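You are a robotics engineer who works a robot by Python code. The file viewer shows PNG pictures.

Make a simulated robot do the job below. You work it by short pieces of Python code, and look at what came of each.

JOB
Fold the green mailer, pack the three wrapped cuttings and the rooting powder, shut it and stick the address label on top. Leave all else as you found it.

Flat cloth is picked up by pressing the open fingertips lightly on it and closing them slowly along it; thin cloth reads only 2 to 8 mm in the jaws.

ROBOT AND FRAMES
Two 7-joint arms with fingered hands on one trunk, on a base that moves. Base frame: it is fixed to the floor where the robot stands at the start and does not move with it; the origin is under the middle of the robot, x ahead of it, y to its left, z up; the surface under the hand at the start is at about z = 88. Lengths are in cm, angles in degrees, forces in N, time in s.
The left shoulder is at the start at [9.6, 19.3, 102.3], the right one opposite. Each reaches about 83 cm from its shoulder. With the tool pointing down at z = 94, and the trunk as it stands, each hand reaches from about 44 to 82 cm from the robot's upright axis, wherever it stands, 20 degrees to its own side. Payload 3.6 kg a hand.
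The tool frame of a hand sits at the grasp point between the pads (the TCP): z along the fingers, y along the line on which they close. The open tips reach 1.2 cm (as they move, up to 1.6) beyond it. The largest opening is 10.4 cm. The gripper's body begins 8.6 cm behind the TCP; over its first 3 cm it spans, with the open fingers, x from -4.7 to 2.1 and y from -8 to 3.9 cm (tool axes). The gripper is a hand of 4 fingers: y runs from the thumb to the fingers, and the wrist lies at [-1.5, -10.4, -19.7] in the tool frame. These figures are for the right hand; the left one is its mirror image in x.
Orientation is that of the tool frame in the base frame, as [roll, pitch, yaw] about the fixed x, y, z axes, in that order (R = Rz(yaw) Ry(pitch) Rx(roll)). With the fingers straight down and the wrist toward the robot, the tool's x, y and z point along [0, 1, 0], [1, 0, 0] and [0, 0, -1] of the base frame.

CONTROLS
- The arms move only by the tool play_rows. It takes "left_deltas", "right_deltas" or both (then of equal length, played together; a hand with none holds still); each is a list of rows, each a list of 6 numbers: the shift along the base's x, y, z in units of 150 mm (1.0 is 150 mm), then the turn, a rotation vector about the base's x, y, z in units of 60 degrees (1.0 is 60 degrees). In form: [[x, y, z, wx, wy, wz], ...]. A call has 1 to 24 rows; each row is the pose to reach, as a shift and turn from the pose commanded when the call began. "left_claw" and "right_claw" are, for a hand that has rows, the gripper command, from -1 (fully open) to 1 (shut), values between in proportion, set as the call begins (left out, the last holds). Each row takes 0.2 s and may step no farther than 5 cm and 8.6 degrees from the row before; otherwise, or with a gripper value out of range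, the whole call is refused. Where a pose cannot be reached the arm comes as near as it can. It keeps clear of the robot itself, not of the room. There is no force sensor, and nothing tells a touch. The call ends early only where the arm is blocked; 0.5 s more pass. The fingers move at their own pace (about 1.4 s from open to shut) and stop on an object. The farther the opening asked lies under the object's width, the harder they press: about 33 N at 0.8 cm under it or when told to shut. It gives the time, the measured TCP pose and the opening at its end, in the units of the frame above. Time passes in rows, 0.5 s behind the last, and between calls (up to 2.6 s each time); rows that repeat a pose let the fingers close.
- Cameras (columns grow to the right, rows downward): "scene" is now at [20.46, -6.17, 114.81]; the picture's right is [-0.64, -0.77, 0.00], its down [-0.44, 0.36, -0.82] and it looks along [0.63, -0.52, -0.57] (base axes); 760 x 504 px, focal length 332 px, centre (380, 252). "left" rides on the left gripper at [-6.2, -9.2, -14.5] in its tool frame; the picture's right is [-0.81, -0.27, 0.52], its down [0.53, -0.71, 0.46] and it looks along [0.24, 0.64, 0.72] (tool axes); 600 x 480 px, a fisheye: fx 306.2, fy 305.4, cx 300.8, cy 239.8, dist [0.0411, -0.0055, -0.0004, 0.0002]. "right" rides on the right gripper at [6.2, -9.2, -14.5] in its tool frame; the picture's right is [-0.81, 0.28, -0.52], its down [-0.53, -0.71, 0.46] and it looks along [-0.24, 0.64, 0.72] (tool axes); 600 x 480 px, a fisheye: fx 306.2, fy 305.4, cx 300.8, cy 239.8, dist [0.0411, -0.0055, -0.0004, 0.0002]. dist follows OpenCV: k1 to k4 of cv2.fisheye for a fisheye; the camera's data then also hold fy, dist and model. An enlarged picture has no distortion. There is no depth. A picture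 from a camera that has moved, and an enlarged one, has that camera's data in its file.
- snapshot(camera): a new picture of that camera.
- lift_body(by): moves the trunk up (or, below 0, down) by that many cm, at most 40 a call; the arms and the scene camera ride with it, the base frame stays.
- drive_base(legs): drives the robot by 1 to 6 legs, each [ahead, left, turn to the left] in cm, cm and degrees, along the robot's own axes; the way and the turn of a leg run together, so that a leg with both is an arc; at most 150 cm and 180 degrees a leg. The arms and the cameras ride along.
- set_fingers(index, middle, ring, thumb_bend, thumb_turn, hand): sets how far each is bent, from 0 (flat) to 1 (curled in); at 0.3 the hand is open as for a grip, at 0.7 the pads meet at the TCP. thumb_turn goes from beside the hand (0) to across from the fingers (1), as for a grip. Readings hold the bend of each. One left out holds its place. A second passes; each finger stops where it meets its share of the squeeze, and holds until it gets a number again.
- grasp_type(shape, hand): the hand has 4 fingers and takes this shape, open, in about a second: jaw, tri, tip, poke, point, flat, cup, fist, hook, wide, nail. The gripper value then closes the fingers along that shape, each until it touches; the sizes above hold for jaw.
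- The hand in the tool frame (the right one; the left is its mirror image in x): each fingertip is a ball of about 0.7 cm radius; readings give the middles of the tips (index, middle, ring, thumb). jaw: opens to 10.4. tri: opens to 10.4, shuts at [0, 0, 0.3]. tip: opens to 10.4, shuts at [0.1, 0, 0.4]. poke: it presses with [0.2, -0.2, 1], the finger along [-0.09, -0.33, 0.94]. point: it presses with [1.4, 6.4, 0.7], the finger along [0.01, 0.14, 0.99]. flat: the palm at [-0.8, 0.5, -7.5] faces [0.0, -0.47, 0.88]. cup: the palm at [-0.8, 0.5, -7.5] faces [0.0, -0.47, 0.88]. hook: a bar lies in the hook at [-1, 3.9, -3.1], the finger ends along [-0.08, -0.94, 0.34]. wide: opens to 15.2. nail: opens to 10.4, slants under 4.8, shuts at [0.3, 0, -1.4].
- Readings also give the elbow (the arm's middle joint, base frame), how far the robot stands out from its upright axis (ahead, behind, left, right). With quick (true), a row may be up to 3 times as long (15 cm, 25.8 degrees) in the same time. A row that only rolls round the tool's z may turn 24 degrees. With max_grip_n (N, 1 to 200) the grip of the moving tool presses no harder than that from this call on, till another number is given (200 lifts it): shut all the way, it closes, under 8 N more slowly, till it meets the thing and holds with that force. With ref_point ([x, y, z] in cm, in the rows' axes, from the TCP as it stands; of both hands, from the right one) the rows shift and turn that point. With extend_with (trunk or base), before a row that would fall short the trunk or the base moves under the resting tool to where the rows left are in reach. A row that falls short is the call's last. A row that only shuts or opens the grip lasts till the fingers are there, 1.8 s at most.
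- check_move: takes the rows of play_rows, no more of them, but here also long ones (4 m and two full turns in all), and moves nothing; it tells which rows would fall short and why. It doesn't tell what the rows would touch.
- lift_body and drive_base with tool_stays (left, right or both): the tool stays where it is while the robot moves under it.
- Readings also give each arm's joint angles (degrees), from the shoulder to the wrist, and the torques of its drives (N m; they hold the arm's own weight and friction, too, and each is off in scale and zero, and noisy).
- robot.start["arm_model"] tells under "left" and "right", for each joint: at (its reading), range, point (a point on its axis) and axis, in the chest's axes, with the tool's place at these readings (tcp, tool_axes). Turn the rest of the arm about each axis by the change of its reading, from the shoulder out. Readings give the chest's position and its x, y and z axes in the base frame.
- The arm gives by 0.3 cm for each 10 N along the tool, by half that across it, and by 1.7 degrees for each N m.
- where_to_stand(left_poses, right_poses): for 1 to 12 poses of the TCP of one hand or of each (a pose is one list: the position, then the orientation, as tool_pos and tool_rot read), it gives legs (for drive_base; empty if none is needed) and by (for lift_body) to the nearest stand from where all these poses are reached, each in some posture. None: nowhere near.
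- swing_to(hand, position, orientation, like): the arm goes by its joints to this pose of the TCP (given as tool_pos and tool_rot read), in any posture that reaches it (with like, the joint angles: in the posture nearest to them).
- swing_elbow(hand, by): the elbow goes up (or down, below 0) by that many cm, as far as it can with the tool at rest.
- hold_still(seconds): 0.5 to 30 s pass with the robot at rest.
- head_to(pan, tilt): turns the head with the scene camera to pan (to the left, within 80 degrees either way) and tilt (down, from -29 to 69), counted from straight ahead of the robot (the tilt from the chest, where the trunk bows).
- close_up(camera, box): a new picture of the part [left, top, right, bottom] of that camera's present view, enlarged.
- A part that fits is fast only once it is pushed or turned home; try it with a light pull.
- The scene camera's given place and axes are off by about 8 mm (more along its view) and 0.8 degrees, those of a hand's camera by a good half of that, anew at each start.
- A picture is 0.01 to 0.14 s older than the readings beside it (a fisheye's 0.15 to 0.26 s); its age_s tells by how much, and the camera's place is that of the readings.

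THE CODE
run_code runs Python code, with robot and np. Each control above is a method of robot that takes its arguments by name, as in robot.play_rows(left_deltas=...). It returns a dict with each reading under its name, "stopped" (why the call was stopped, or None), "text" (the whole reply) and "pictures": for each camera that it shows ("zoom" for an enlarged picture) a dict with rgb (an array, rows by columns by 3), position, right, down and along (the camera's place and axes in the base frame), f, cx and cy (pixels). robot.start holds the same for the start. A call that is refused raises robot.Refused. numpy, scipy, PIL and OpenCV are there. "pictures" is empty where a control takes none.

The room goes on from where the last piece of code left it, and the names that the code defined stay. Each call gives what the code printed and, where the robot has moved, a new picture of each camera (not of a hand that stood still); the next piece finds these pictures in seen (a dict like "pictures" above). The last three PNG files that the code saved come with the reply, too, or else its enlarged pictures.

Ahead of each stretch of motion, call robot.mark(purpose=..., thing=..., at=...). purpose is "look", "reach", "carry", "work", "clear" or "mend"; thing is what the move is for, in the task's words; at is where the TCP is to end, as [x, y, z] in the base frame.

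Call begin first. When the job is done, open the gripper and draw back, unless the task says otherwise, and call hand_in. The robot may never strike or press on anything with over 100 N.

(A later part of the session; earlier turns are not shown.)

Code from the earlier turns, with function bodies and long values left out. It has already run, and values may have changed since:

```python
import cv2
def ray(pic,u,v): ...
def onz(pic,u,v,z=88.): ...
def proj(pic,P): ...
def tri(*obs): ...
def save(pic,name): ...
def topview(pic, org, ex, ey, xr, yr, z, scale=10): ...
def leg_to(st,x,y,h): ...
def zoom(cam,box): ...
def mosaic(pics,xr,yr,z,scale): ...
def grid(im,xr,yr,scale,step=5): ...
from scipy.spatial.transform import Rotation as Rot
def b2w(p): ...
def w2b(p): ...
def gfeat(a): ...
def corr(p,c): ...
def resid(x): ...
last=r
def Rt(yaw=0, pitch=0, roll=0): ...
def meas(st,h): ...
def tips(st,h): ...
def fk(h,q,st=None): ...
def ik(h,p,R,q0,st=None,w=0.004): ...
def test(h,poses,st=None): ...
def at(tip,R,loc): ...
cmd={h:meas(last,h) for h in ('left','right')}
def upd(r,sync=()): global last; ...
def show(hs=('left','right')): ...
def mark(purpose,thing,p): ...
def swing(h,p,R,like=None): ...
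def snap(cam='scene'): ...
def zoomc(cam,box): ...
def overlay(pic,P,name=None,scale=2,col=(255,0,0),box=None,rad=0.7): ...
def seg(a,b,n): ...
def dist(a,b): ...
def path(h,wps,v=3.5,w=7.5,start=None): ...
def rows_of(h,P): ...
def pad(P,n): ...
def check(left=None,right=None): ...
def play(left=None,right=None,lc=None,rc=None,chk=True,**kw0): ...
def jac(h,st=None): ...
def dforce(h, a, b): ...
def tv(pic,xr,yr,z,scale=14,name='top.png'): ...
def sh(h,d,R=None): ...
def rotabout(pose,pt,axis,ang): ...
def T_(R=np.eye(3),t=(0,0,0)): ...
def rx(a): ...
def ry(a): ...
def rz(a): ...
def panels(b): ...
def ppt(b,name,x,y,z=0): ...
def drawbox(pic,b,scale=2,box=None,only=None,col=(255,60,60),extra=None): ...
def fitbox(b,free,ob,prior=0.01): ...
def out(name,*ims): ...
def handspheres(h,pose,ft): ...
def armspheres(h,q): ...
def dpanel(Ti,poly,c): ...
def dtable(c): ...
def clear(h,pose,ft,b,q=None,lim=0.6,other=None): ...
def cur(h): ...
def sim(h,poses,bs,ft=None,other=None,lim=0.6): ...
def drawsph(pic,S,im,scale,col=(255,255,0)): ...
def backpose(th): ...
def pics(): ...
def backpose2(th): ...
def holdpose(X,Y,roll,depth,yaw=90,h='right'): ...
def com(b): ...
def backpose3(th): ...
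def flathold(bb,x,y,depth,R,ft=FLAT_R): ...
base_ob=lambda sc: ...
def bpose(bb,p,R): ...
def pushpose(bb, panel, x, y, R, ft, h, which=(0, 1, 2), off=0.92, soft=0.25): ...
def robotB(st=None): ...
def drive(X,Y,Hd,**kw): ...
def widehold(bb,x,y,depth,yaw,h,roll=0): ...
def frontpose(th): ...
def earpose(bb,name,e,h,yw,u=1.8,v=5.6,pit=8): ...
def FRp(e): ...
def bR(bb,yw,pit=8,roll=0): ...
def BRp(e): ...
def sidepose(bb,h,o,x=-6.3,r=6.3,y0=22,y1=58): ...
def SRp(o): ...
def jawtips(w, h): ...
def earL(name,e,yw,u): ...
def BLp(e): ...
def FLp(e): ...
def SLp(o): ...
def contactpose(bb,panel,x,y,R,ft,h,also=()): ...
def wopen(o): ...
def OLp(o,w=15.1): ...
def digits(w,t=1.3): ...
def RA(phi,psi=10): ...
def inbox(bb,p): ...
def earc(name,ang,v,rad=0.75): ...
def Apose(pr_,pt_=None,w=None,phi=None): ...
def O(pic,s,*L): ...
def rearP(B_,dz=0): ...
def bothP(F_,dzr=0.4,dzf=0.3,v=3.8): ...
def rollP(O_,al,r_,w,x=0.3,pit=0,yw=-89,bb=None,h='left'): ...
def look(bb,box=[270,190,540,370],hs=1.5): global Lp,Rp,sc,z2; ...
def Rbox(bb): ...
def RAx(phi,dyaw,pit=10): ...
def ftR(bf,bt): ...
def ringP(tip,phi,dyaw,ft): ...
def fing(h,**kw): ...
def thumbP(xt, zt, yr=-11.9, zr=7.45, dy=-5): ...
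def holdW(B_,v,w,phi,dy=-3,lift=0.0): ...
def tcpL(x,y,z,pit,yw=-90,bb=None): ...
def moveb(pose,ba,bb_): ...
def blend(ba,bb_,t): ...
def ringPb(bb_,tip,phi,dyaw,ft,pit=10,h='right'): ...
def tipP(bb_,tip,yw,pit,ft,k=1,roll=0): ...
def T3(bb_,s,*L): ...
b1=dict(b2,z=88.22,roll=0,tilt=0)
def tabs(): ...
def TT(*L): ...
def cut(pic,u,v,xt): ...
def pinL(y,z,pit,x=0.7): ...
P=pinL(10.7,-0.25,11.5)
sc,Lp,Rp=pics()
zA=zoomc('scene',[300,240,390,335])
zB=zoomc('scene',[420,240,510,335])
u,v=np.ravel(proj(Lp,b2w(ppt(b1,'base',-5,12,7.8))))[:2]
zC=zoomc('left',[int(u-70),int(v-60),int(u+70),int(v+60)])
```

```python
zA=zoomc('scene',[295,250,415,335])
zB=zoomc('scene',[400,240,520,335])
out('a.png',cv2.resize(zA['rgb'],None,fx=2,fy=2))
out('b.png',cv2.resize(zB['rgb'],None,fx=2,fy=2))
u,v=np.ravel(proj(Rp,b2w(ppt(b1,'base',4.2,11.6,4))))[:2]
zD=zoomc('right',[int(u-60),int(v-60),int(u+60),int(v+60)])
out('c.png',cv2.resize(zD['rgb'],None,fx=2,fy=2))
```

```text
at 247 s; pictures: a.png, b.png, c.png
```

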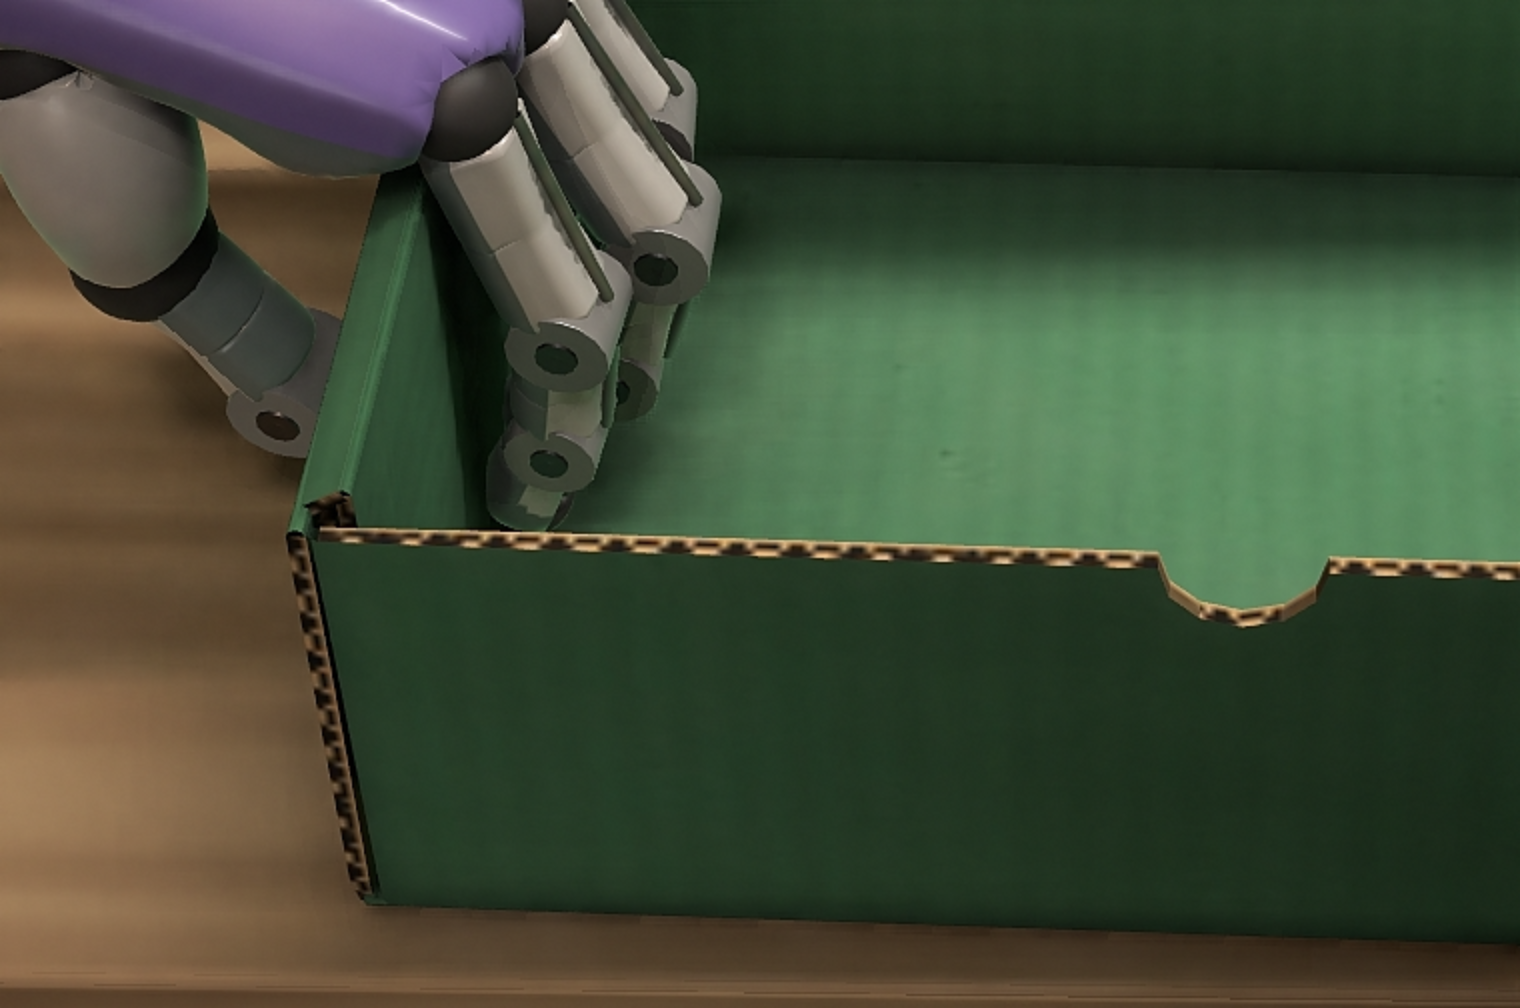

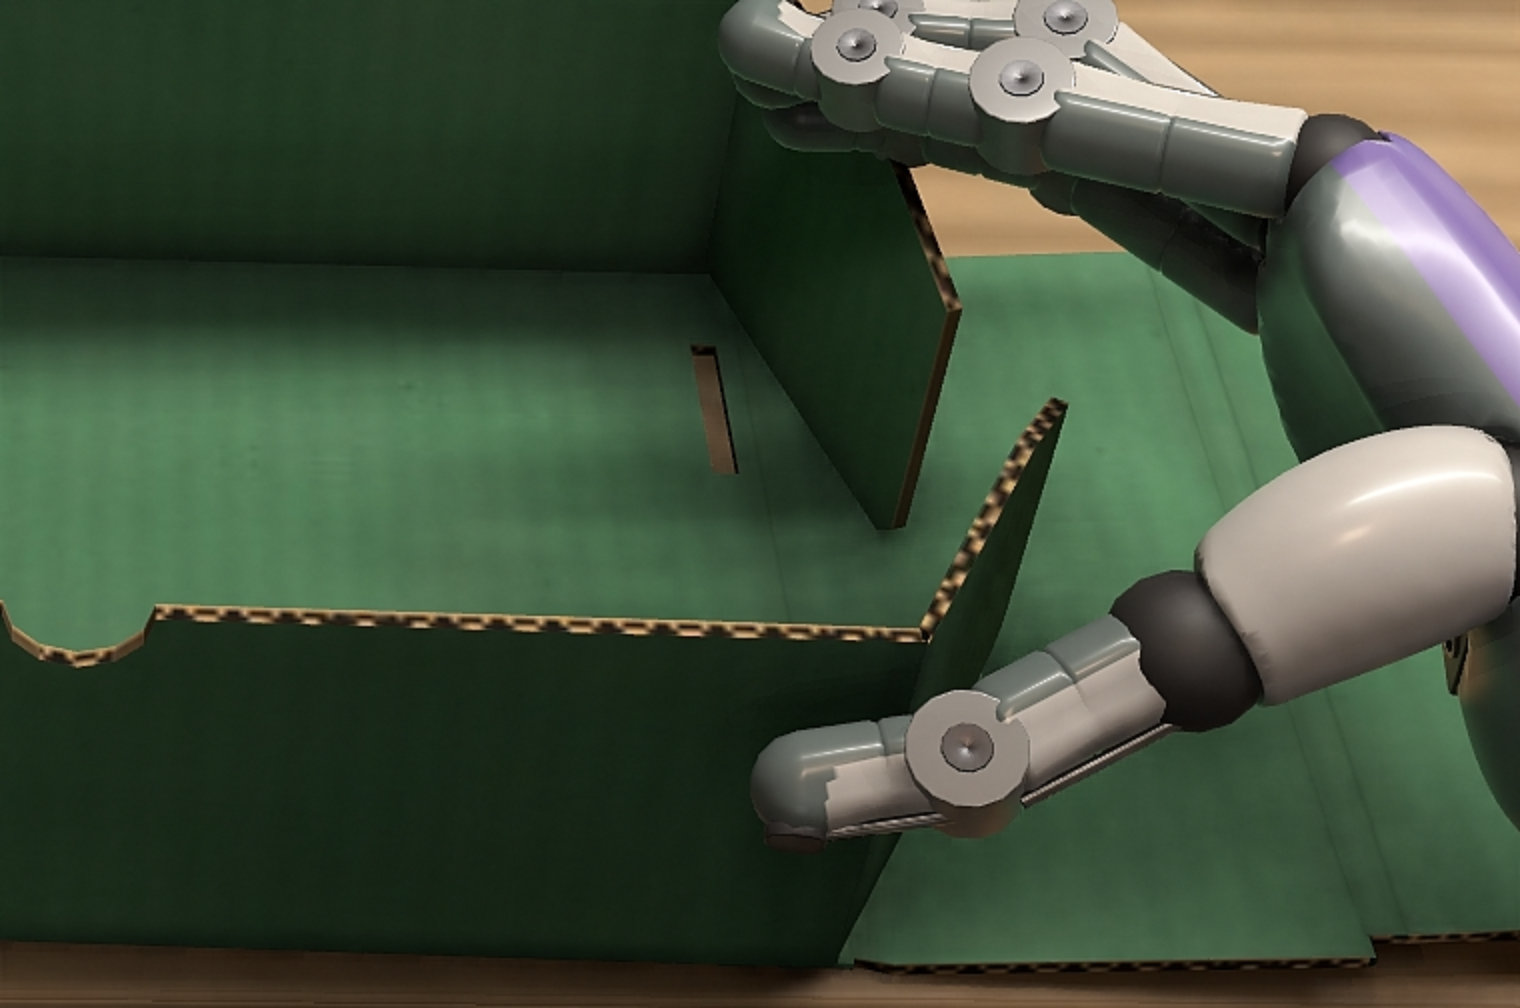

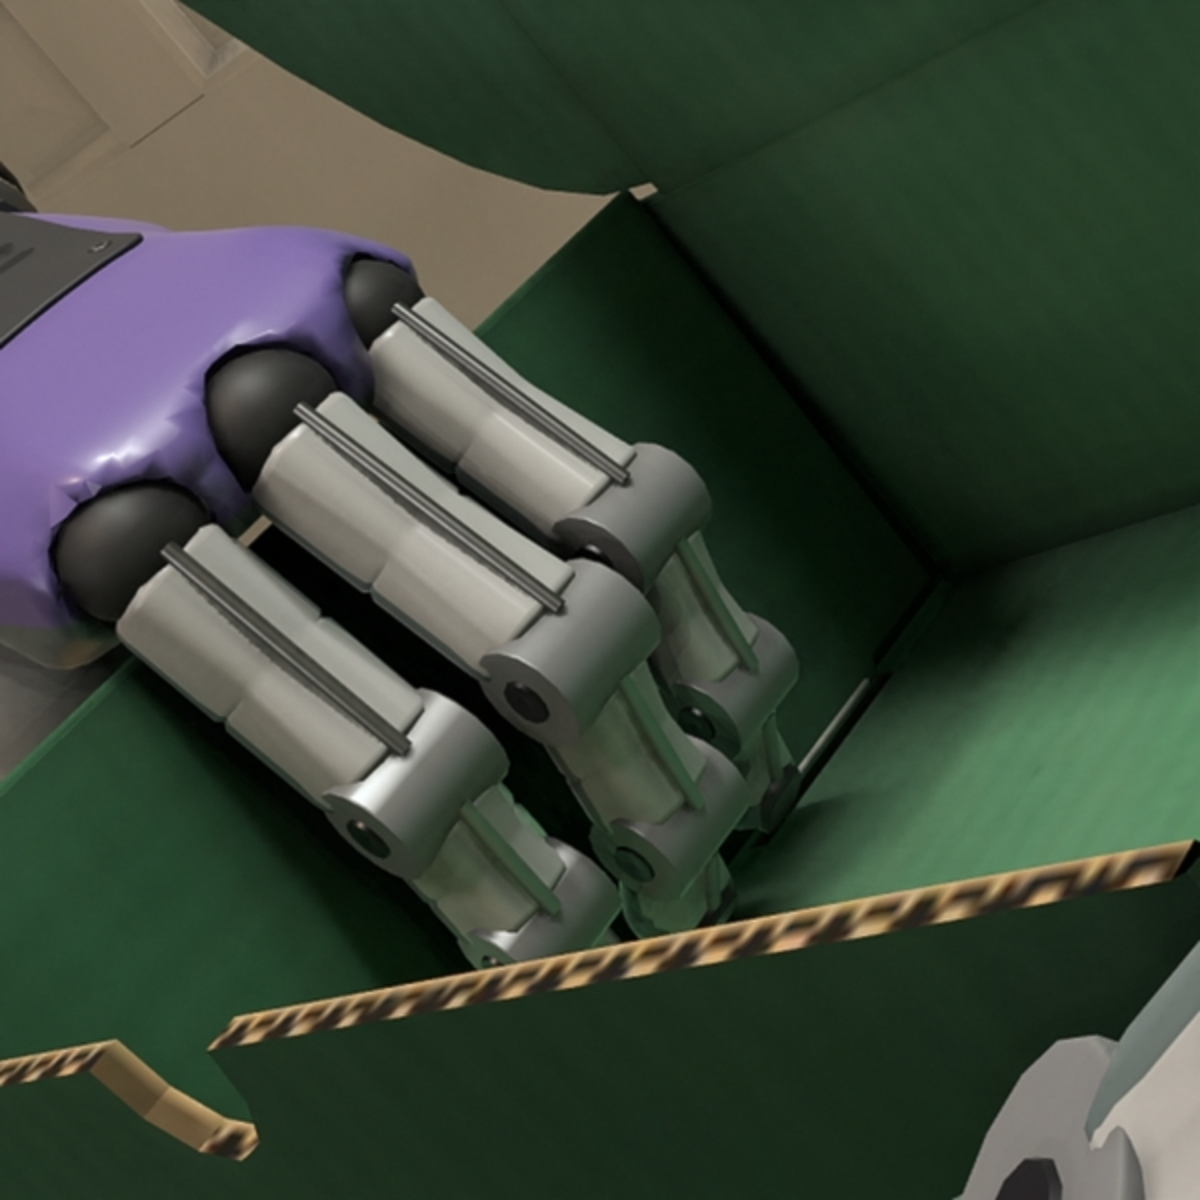

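```python
tp=tips(last,'left'); print(np.round([inbox(b1,p) for p in tp],2)); print(last['left_fingertips'])
u,v=np.ravel(proj(Lp,b2w(tp[3])))[:2]
z1=zoomc('left',[int(u-45),int(v-35),int(u+35),int(v+45)])
u,v=np.ravel(proj(Rp,b2w(ppt(b1,'base',0.5,11.5,8.0))))[:2]
z3=zoomc('right',[int(u-25),int(v-25),int(u+25),int(v+25)])
out('a.png',cv2.resize(z1['rgb'],None,fx=1.6,fy=1.6),cv2.resize(z3['rgb'],None,fx=1.6,fy=1.6))
u,v=np.ravel(proj(Lp,b2w(ppt(b1,'base',0.5,11.5,8.0))))[:2]
z4=zoomc('left',[int(u-45),int(v-45),int(u+45),int(v+45)])
out('b.png',cv2.resize(z4['rgb'],None,fx=2,fy=2))
```

```text
[[-0.95 10.65  1.  ]
 [ 0.77 10.63  1.03]
 [ 2.43 10.7   1.31]
 [-0.39 12.62  0.83]]
[[-0.55, 1.29, 0.32], [1.17, 1.31, 0.3], [2.83, 1.29, 0.02], [0.0, -0.68, 0.1]]
at 247 s; pictures: a.png, b.png
```

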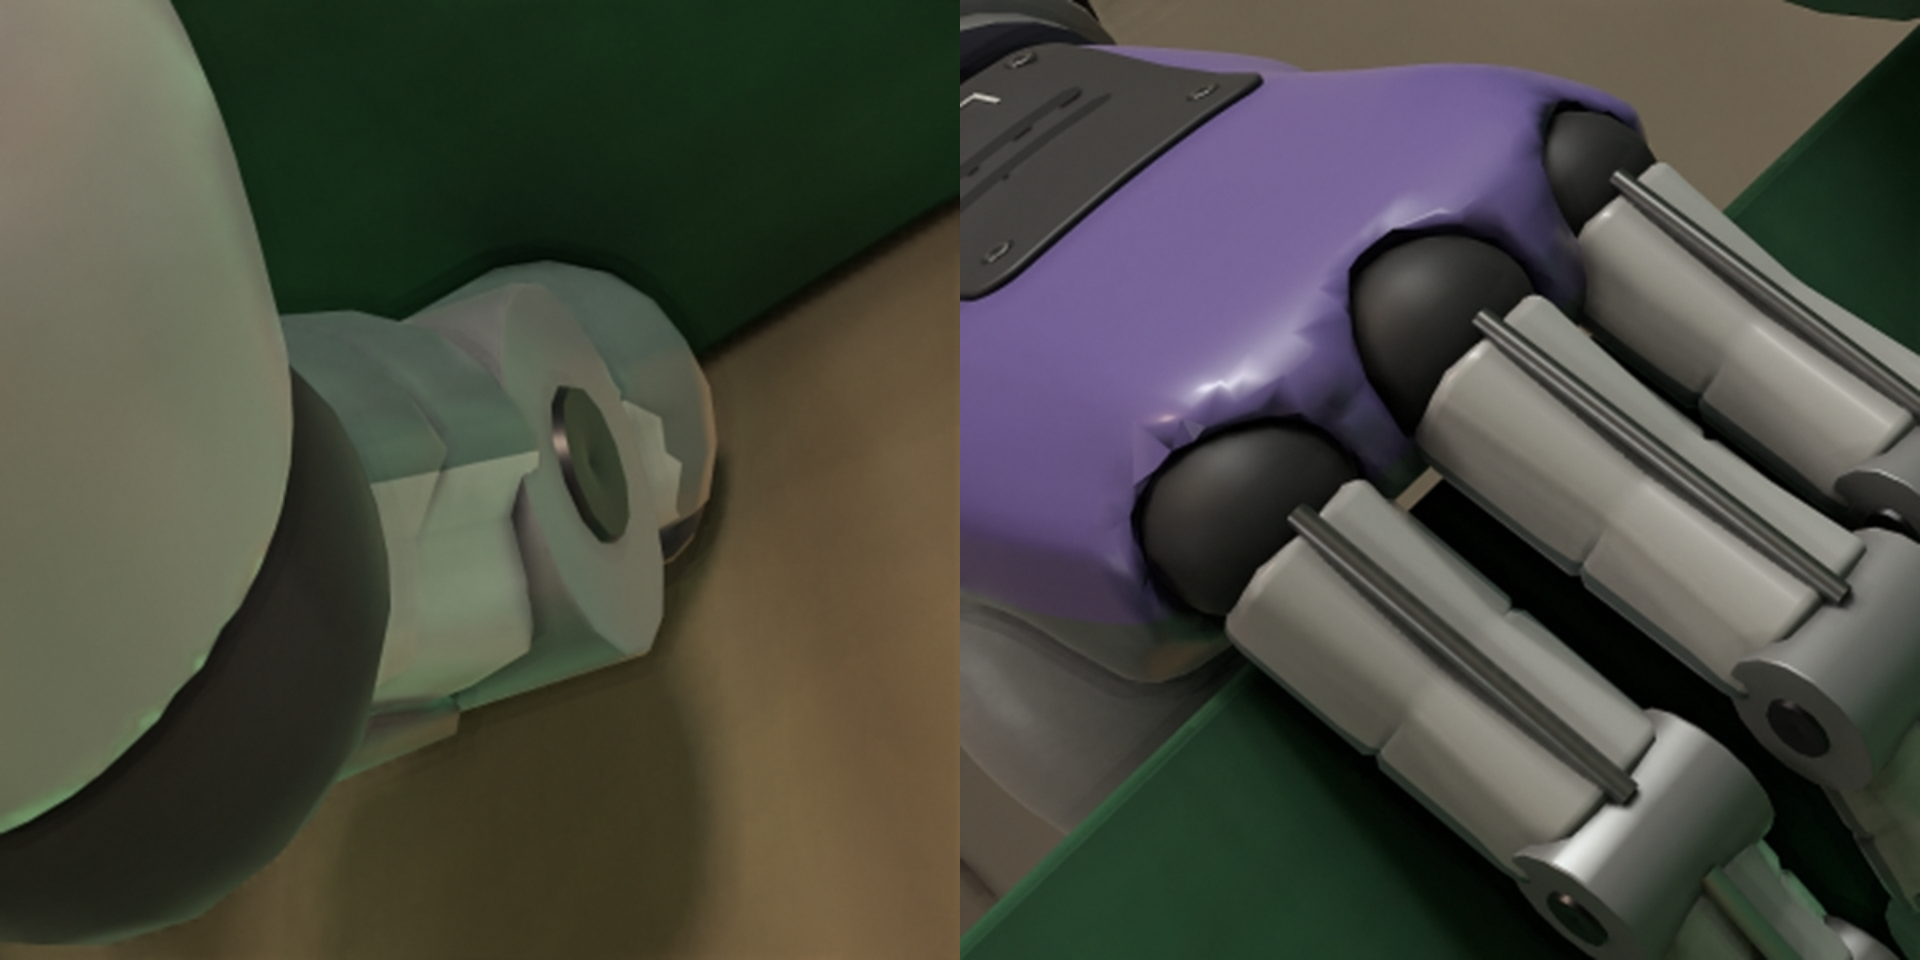

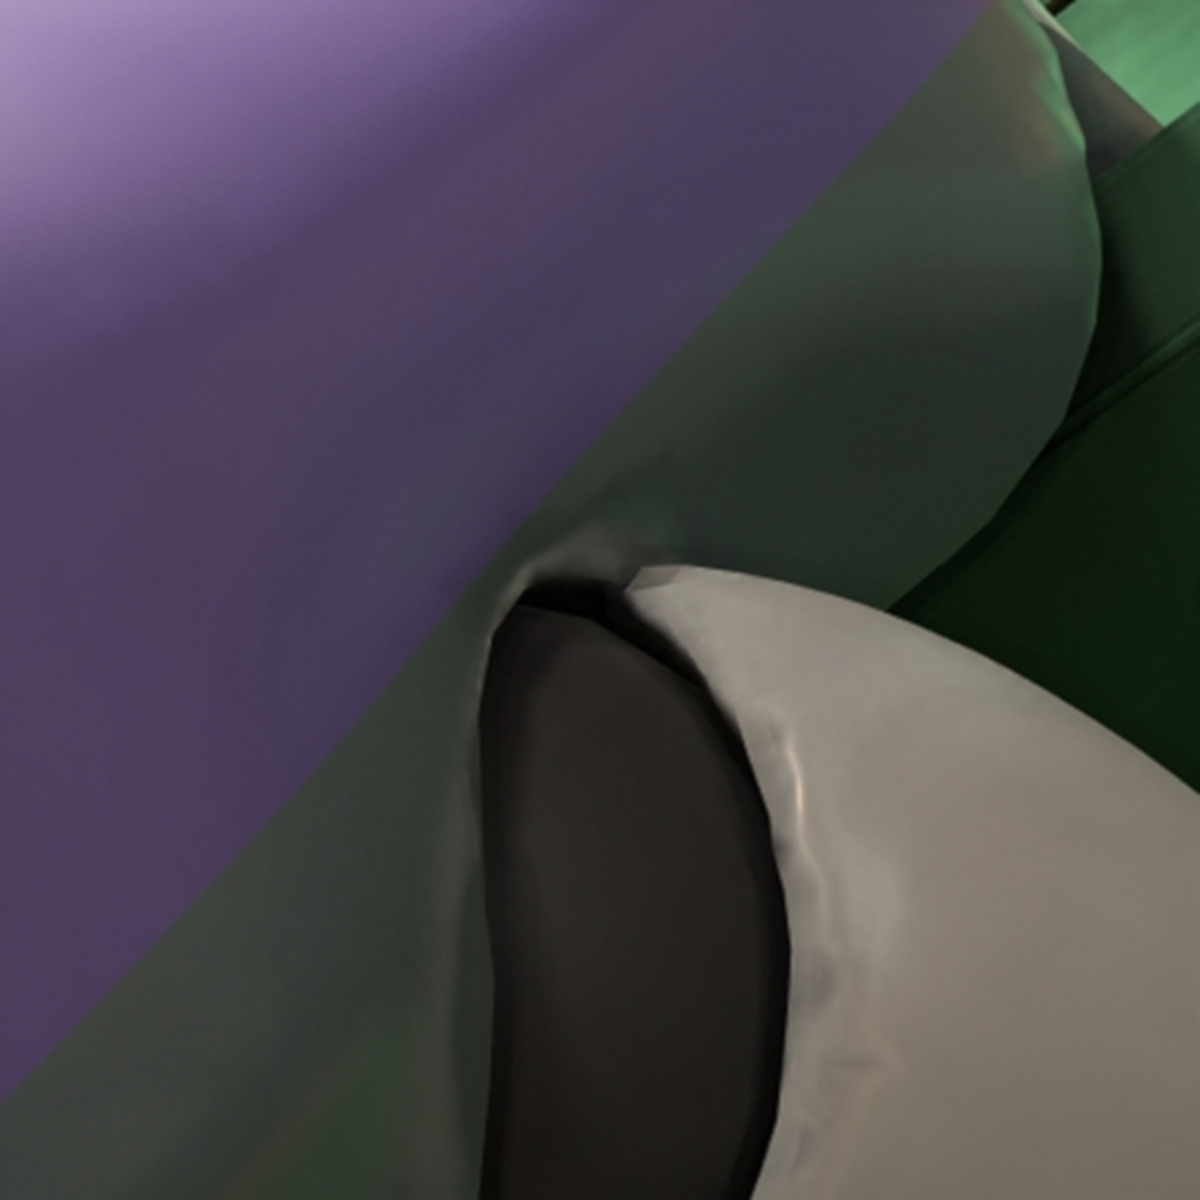

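```python
P=pinL(10.55,0.95,7.5)
mark('work','left inner wall of the mailer: bring its tabs over the slots',P[0])
play(left=seg(cmd['left'],P,2)+[P,P],lc=1-2*1.65/15.2)
show(('left',)); print(last['left_fingertips'])
tabs()
```

```text
left tcp [50.98 28.98 89.42] dev [-0.    0.05  0.06] rot dev [-0.2   0.01  0.07] w 1.81 bend [0.65, 0.65, 0.65, 0.65, 1.0]
   tips [[50.3, 27.5, 89.3], [51.9, 27.5, 89.3], [53.7, 27.4, 89.6], [50.9, 29.9, 89.2]]
   q [81.7, 17.6, -38.8, 46.7, 85.3, -86.7, -81.3] tau [19.47, 1.15, 4.06, 4.84, 0.9, 0.08, -0.14] elbow [ 24.53  45.93 108.06]
[[-0.58, 1.44, 0.34], [1.05, 1.35, 0.34], [2.8, 1.41, 0.04], [-0.12, -0.91, 0.05]]
at 248 s; pictures: scene, left, c.png
```

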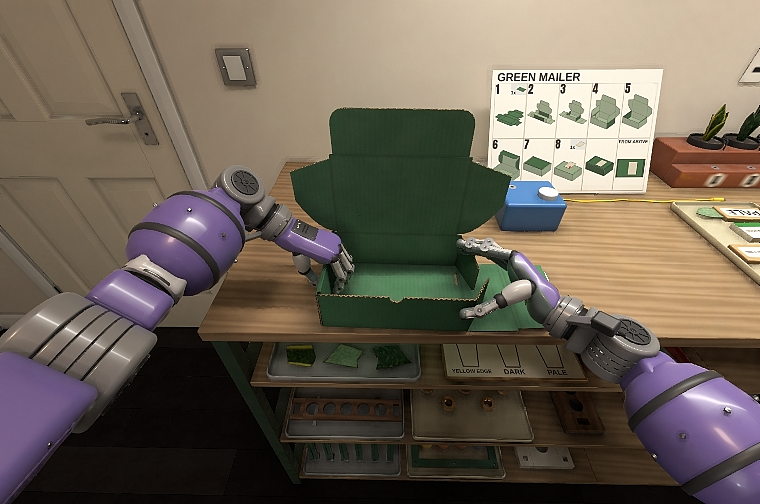

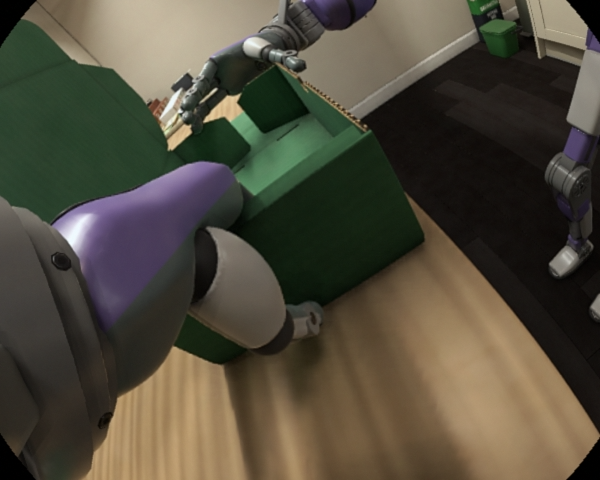

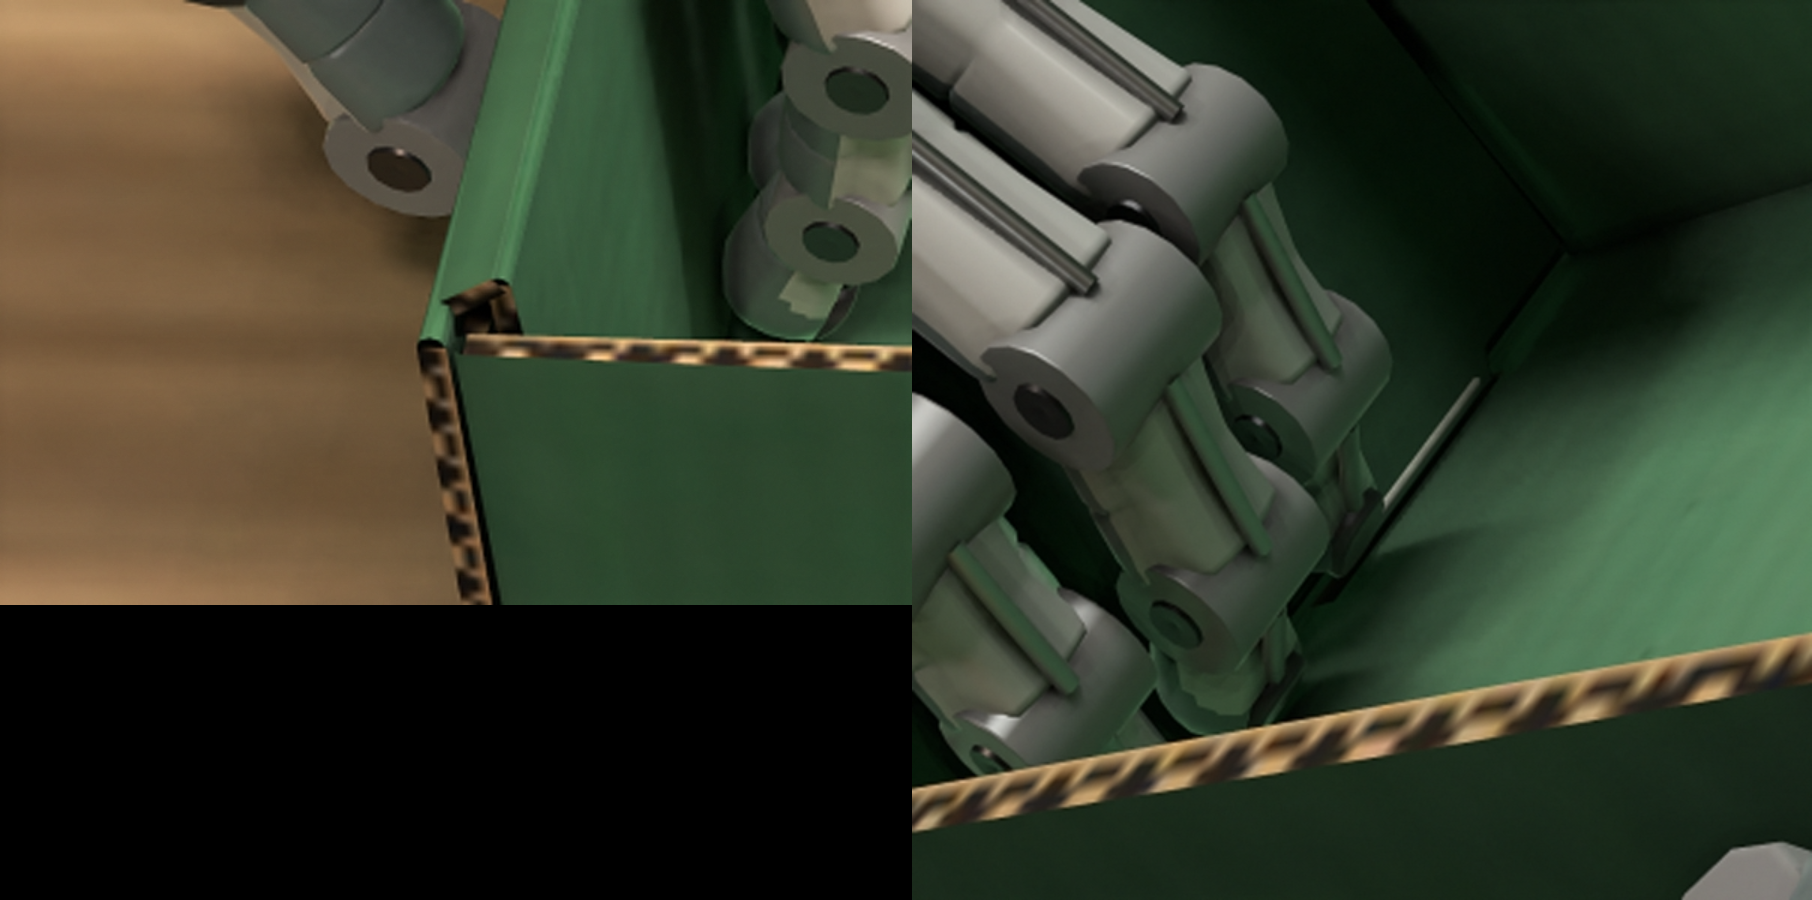

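```python
P=pinL(10.55,-0.35,7.5)
mark('work','left inner wall of the mailer: press its tabs into the slots',P[0])
play(left=seg(cmd['left'],P,3)+[P])
show(('left',)); print(last['left_fingertips']); print(np.round([inbox(b1,p) for p in tips(last,'left')],2))
tabs()
```

```text
left tcp [51.07 28.86 89.11] dev [ 0.09 -0.08  1.05] rot dev [-0.82 -0.25 -0.13] w 1.63 bend [0.66, 0.66, 0.65, 0.65, 1.0]
   tips [[50.4, 27.4, 89.0], [52.1, 27.5, 89.1], [53.8, 27.3, 89.3], [51.0, 29.8, 88.9]]
   q [81.8, 17.1, -38.5, 44.9, 85.6, -86.5, -82.9] tau [9.9, -0.23, -0.73, 0.97, -1.44, 0.64, -0.48] elbow [ 24.64  45.68 107.64]
[[-0.58, 1.44, 0.34], [1.09, 1.3, 0.2], [2.8, 1.41, 0.04], [-0.12, -0.91, 0.05]]
[[-0.89 10.24  0.76]
 [ 0.78 10.39  0.89]
 [ 2.49 10.31  1.07]
 [-0.42 12.61  0.71]]
at 250 s; pictures: scene, c.png
```

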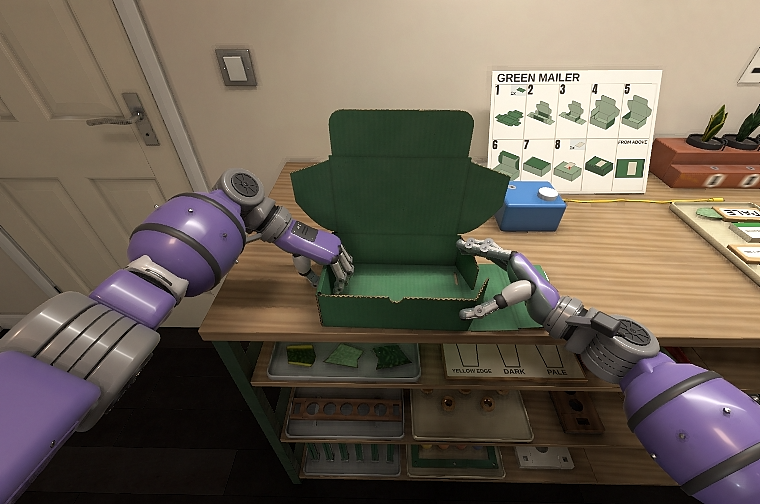

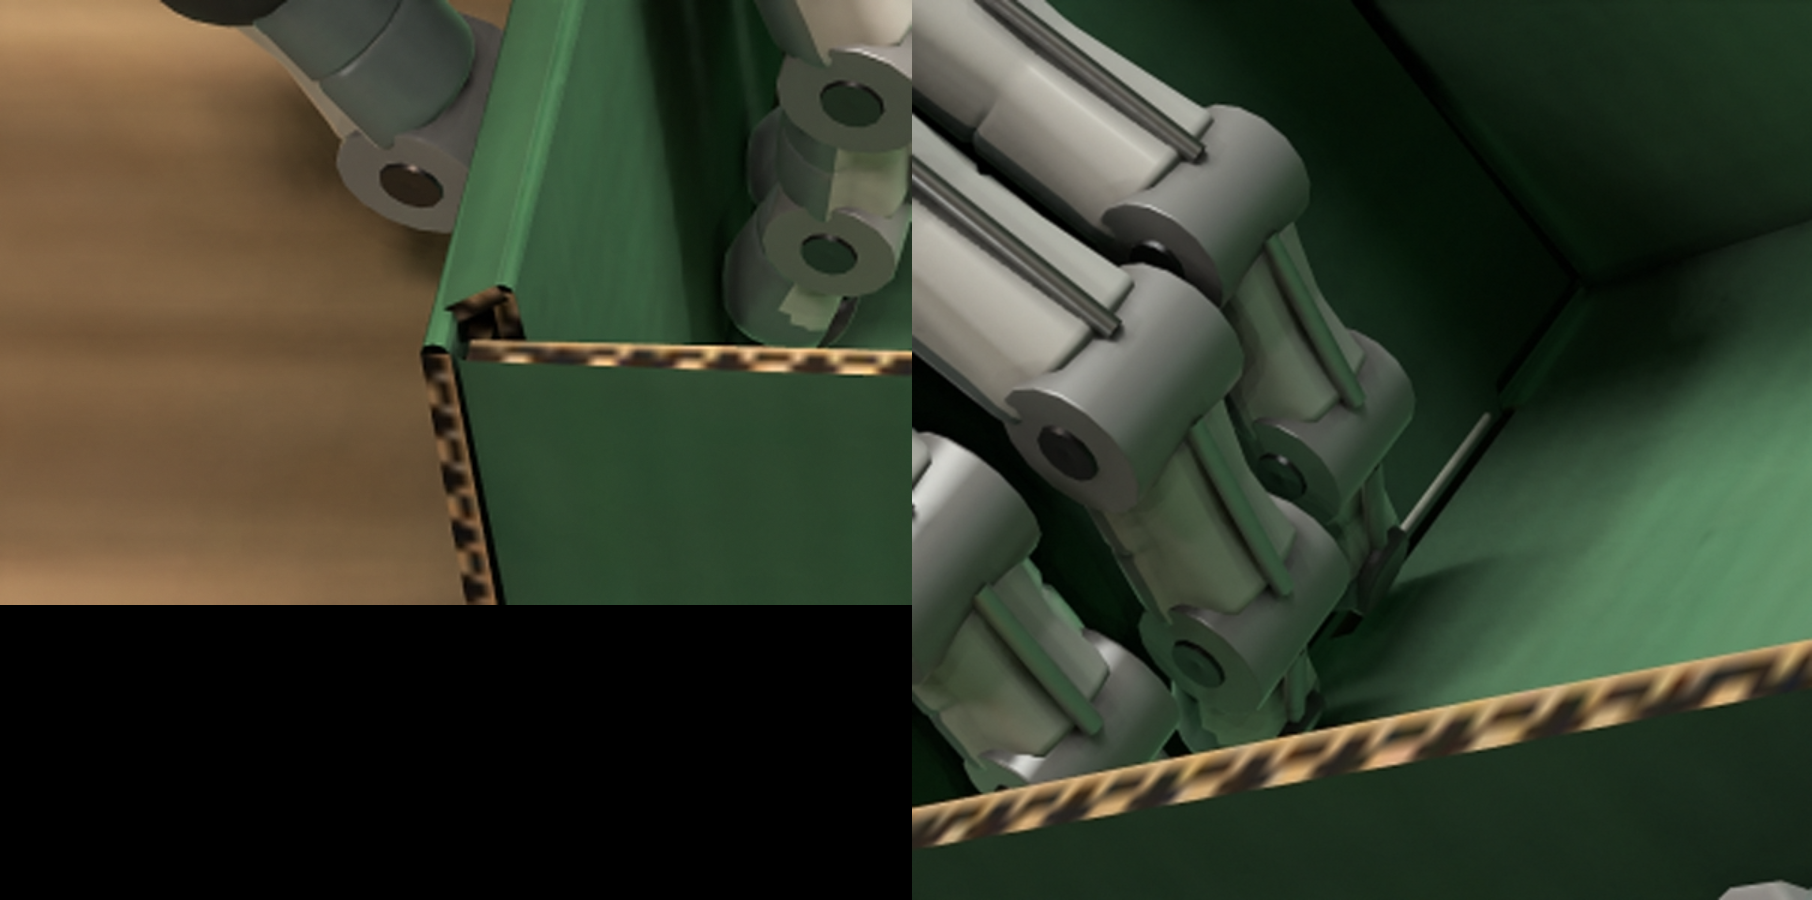

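```python
P1=pinL(10.5,1.45,10); P2=pinL(10.5,1.45,14); P3=pinL(10.5,-0.15,14)
mark('work','left inner wall of the mailer: press its tabs into the slots',P3[0])
play(left=[P1,P2]+seg(P2,P3,3)+[P3])
show(('left',)); print(last['left_fingertips']); print(np.round([inbox(b1,p) for p in tips(last,'left')],2))
tabs()
```

```text
left tcp [51.07 28.81 89.11] dev [ 0.1  -0.08  0.99] rot dev [ 0.48 -0.33  0.07] w 1.8 bend [0.64, 0.65, 0.65, 0.62, 1.0]
   tips [[50.3, 27.4, 89.2], [52.0, 27.2, 89.2], [53.8, 27.3, 89.4], [50.9, 29.6, 88.9]]
   q [81.2, 16.7, -35.5, 41.5, 88.5, -87.2, -87.0] tau [10.13, -0.37, -0.03, 1.54, -0.78, 0.52, -0.38] elbow [ 24.51  45.74 107.89]
[[-0.65, 1.44, 0.26], [1.05, 1.57, 0.3], [2.8, 1.41, 0.04], [-0.19, -0.79, 0.02]]
[[-0.95 10.21  0.97]
 [ 0.75 10.08  0.97]
 [ 2.5  10.29  1.19]
 [-0.49 12.43  0.69]]
at 252 s; pictures: scene, left, c.png
```

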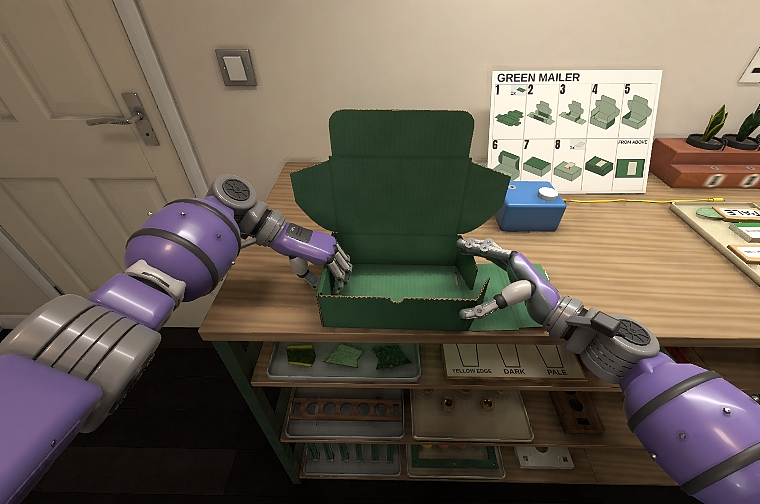

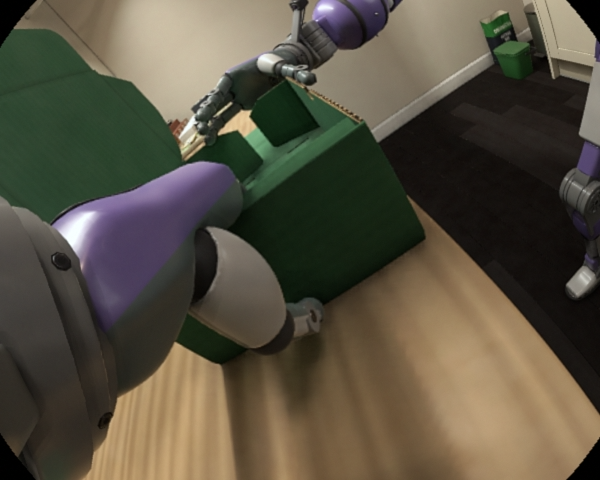

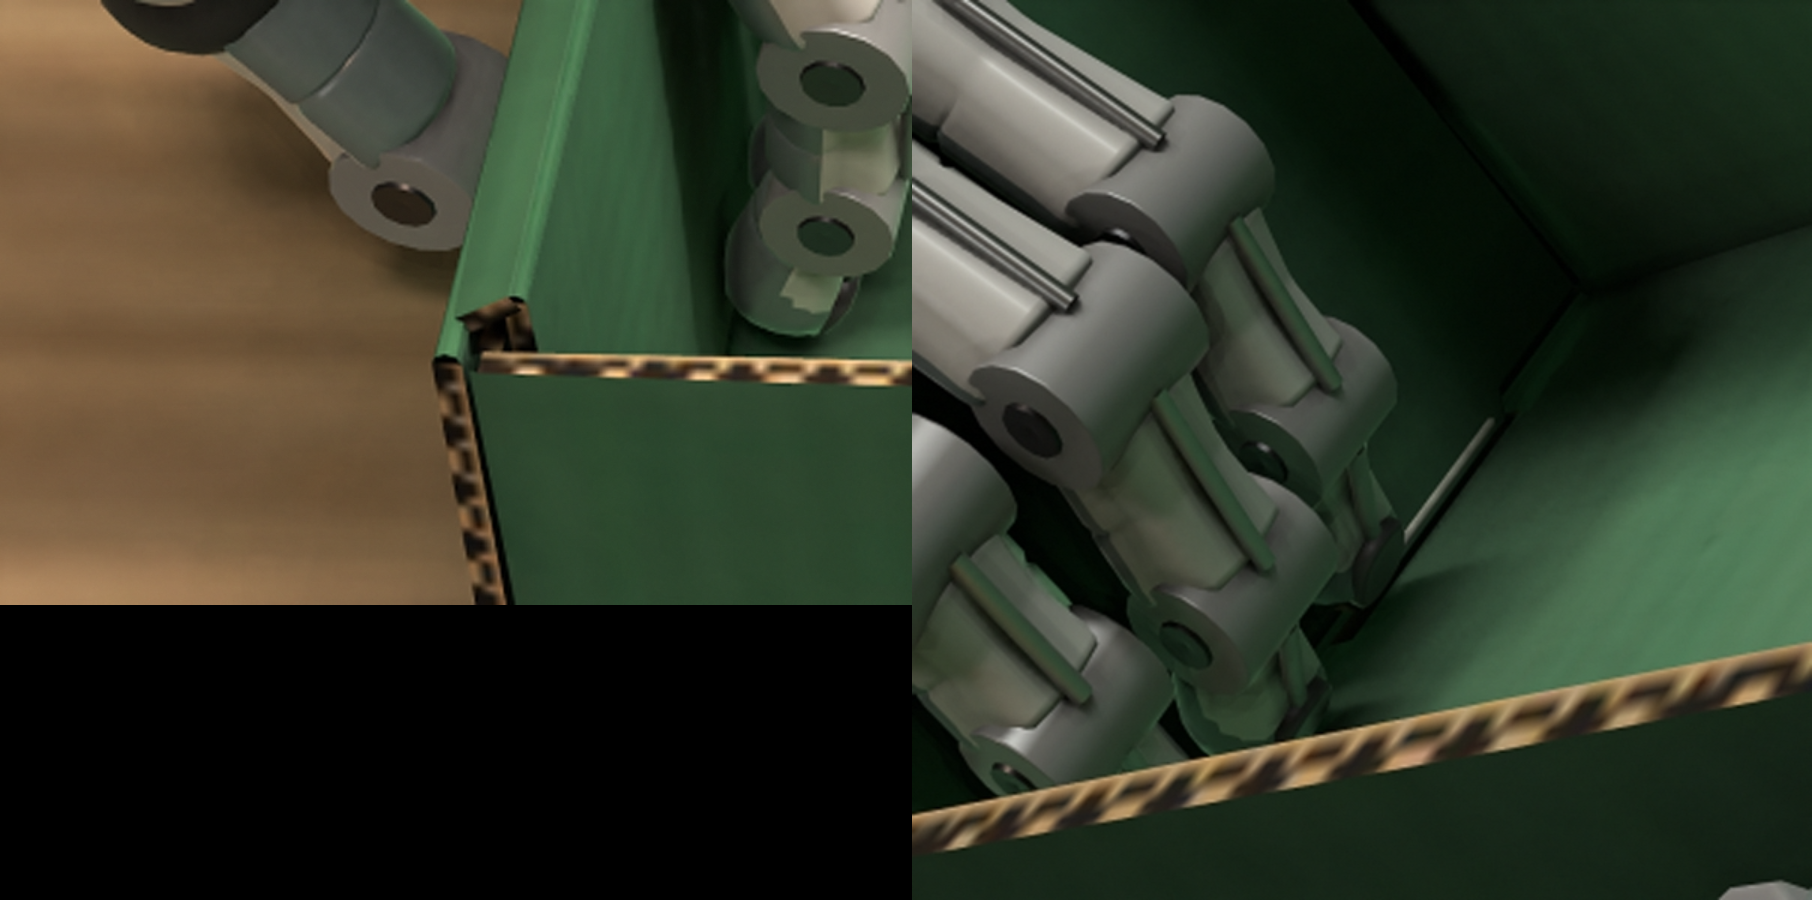

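```python
sc,Lp,Rp=pics()
u,v=np.ravel(proj(Rp,b2w(ppt(b1,'base',0.5,11.3,8.0))))[:2]
z3=zoomc('right',[int(u-25),int(v-25),int(u+25),int(v+25)])
u,v=np.ravel(proj(sc,b2w(ppt(b1,'base',-1,11.3,8.0))))[:2]
z4=zoomc('scene',[int(u-25),int(v-20),int(u+25),int(v+20)])
out('a.png',cv2.resize(z3['rgb'],None,fx=1.6,fy=1.6),cv2.resize(z4['rgb'],None,fx=1.3,fy=1.3))
```

```text
at 252 s; pictures: a.png
```

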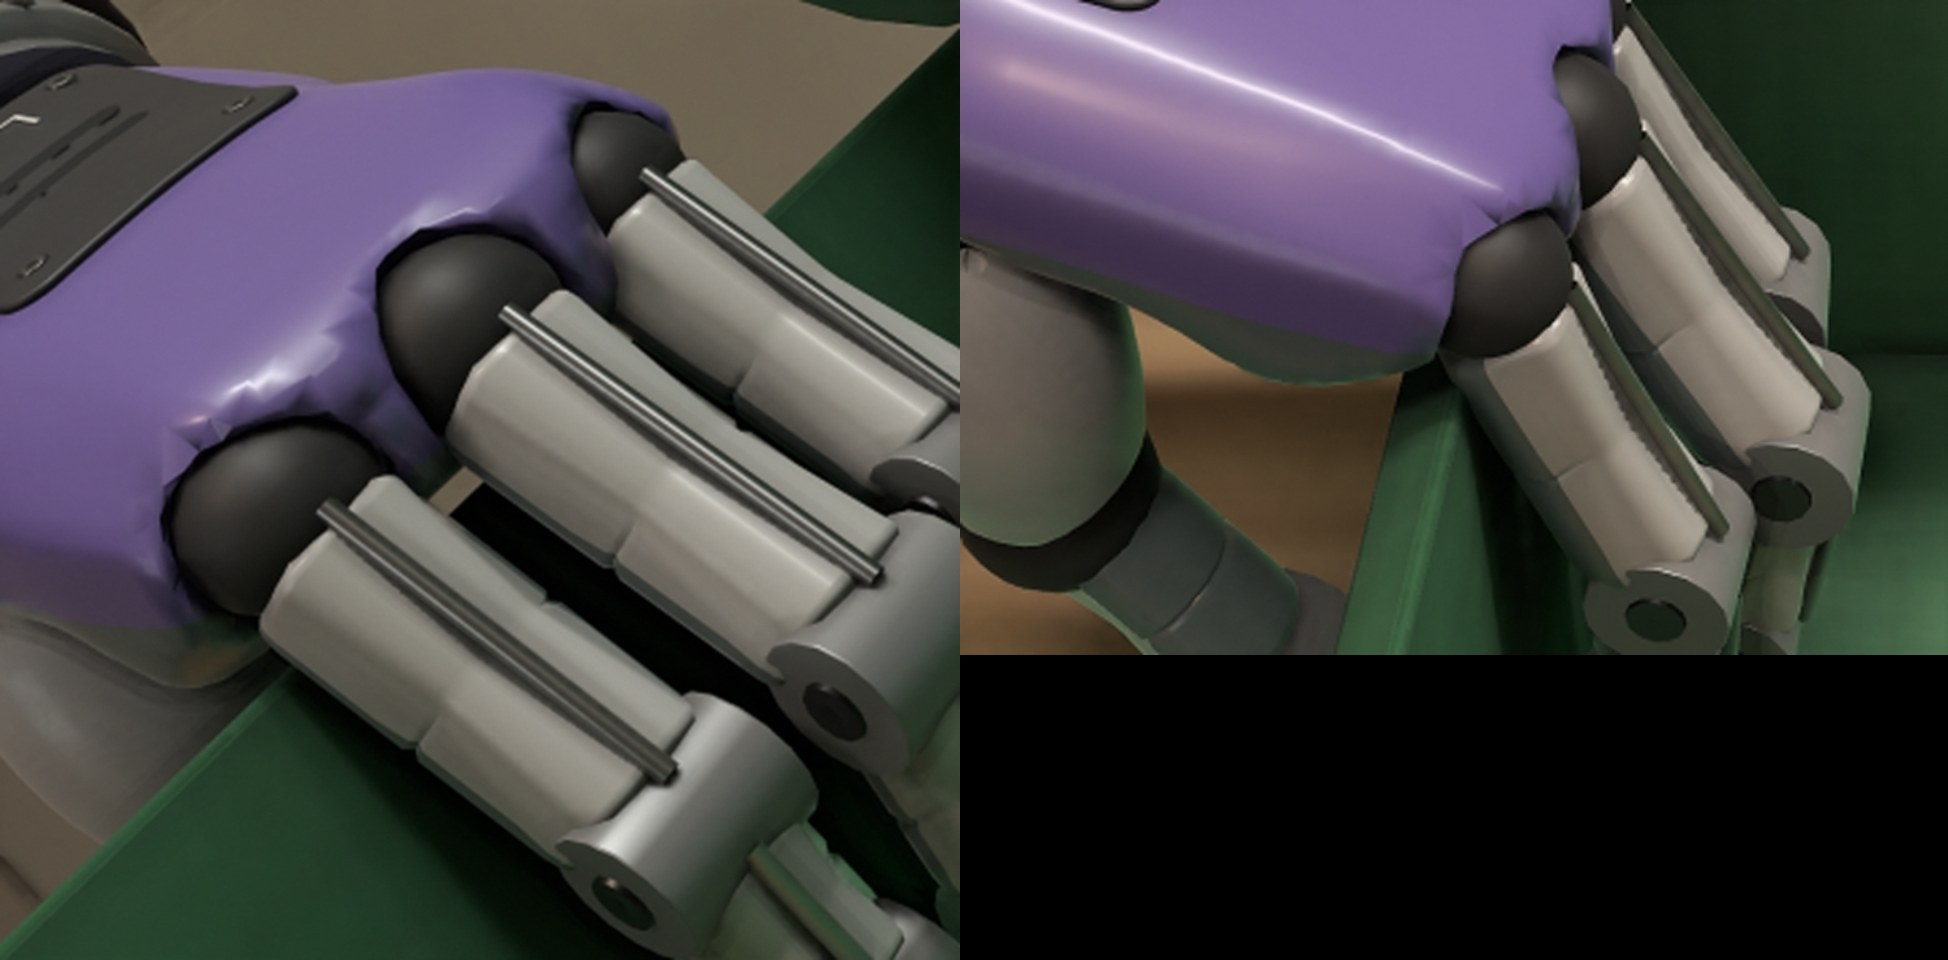

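```python
def pinR(x,y,z,pit,rho,bb=None,h='left',ft=None,k=0):
    bb=b1 if bb is None else bb
    sg=1 if h=='left' else -1
    ft=np.array(ftq if ft is None else ft)
    R=rz(bb['yaw'])@Rot.from_euler('y',-rho,degrees=True).as_matrix()@Rt(-90*sg,pit,0)
    return (ppt(bb,'base',x,sg*y,z)-R@ft[k],R)
ftq=np.array([[-0.6,1.44,0.3],[1.1,1.44,0.3],[2.8,1.41,0.04],[-0.12,-0.85,0.05]])
c=cmd['left']; print('now idx',inbox(b1,c[0]+c[1]@ftq[0]))
Pa=pinR(-0.6,10.28,1.5,12,5); Pb=pinR(1.0,10.28,2.1,10.5,25); Pc=pinR(1.0,10.28,0.6,10.5,25)
L=[Pa]+seg(Pa,Pb,4)+seg(Pb,Pc,3)+[Pc]
for P in (Pa,Pb,Pc): print(np.round([inbox(b1,P[0]+P[1]@t) for t in ftq],2).tolist(), clear('left',P,ftq,b1,lim=0.3))
print(check(left=L))
```

```text
now idx [-1.   10.28 -0.04]
[[-0.6, 10.28, 1.5], [1.09, 10.28, 1.65], [2.77, 10.36, 2.04], [-0.1, 12.57, 1.31]] ['FL:th_100 -0.1out', 'BL:th_100 0.1out', 'OL:th_100 -0.6out', 'SL:palm -0.3out', 'IL:f0_0 -0.5out', 'TABLE:th_100 0.8']
[[1.0, 10.28, 2.1], [2.54, 10.28, 2.82], [3.98, 10.36, 3.76], [1.51, 12.58, 2.15]] ['BL:th_100 -0.3out', 'OL:th_100 -0.5out', 'SL:palm -0.5out', 'IL:f0_0 -0.3out']
[[1.0, 10.28, 0.6], [2.54, 10.28, 1.32], [3.98, 10.36, 2.26], [1.51, 12.58, 0.65]] ['base:f0_100 -0.1in', 'FL:palm -1.0out', 'BL:th_100 -0.2out', 'OL:palm -1.6out', 'SL:palm -1.6out', 'IL:palm -1.0in', 'TABLE:f0_100 0.1']
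True
at 252 s; pictures: scene
```

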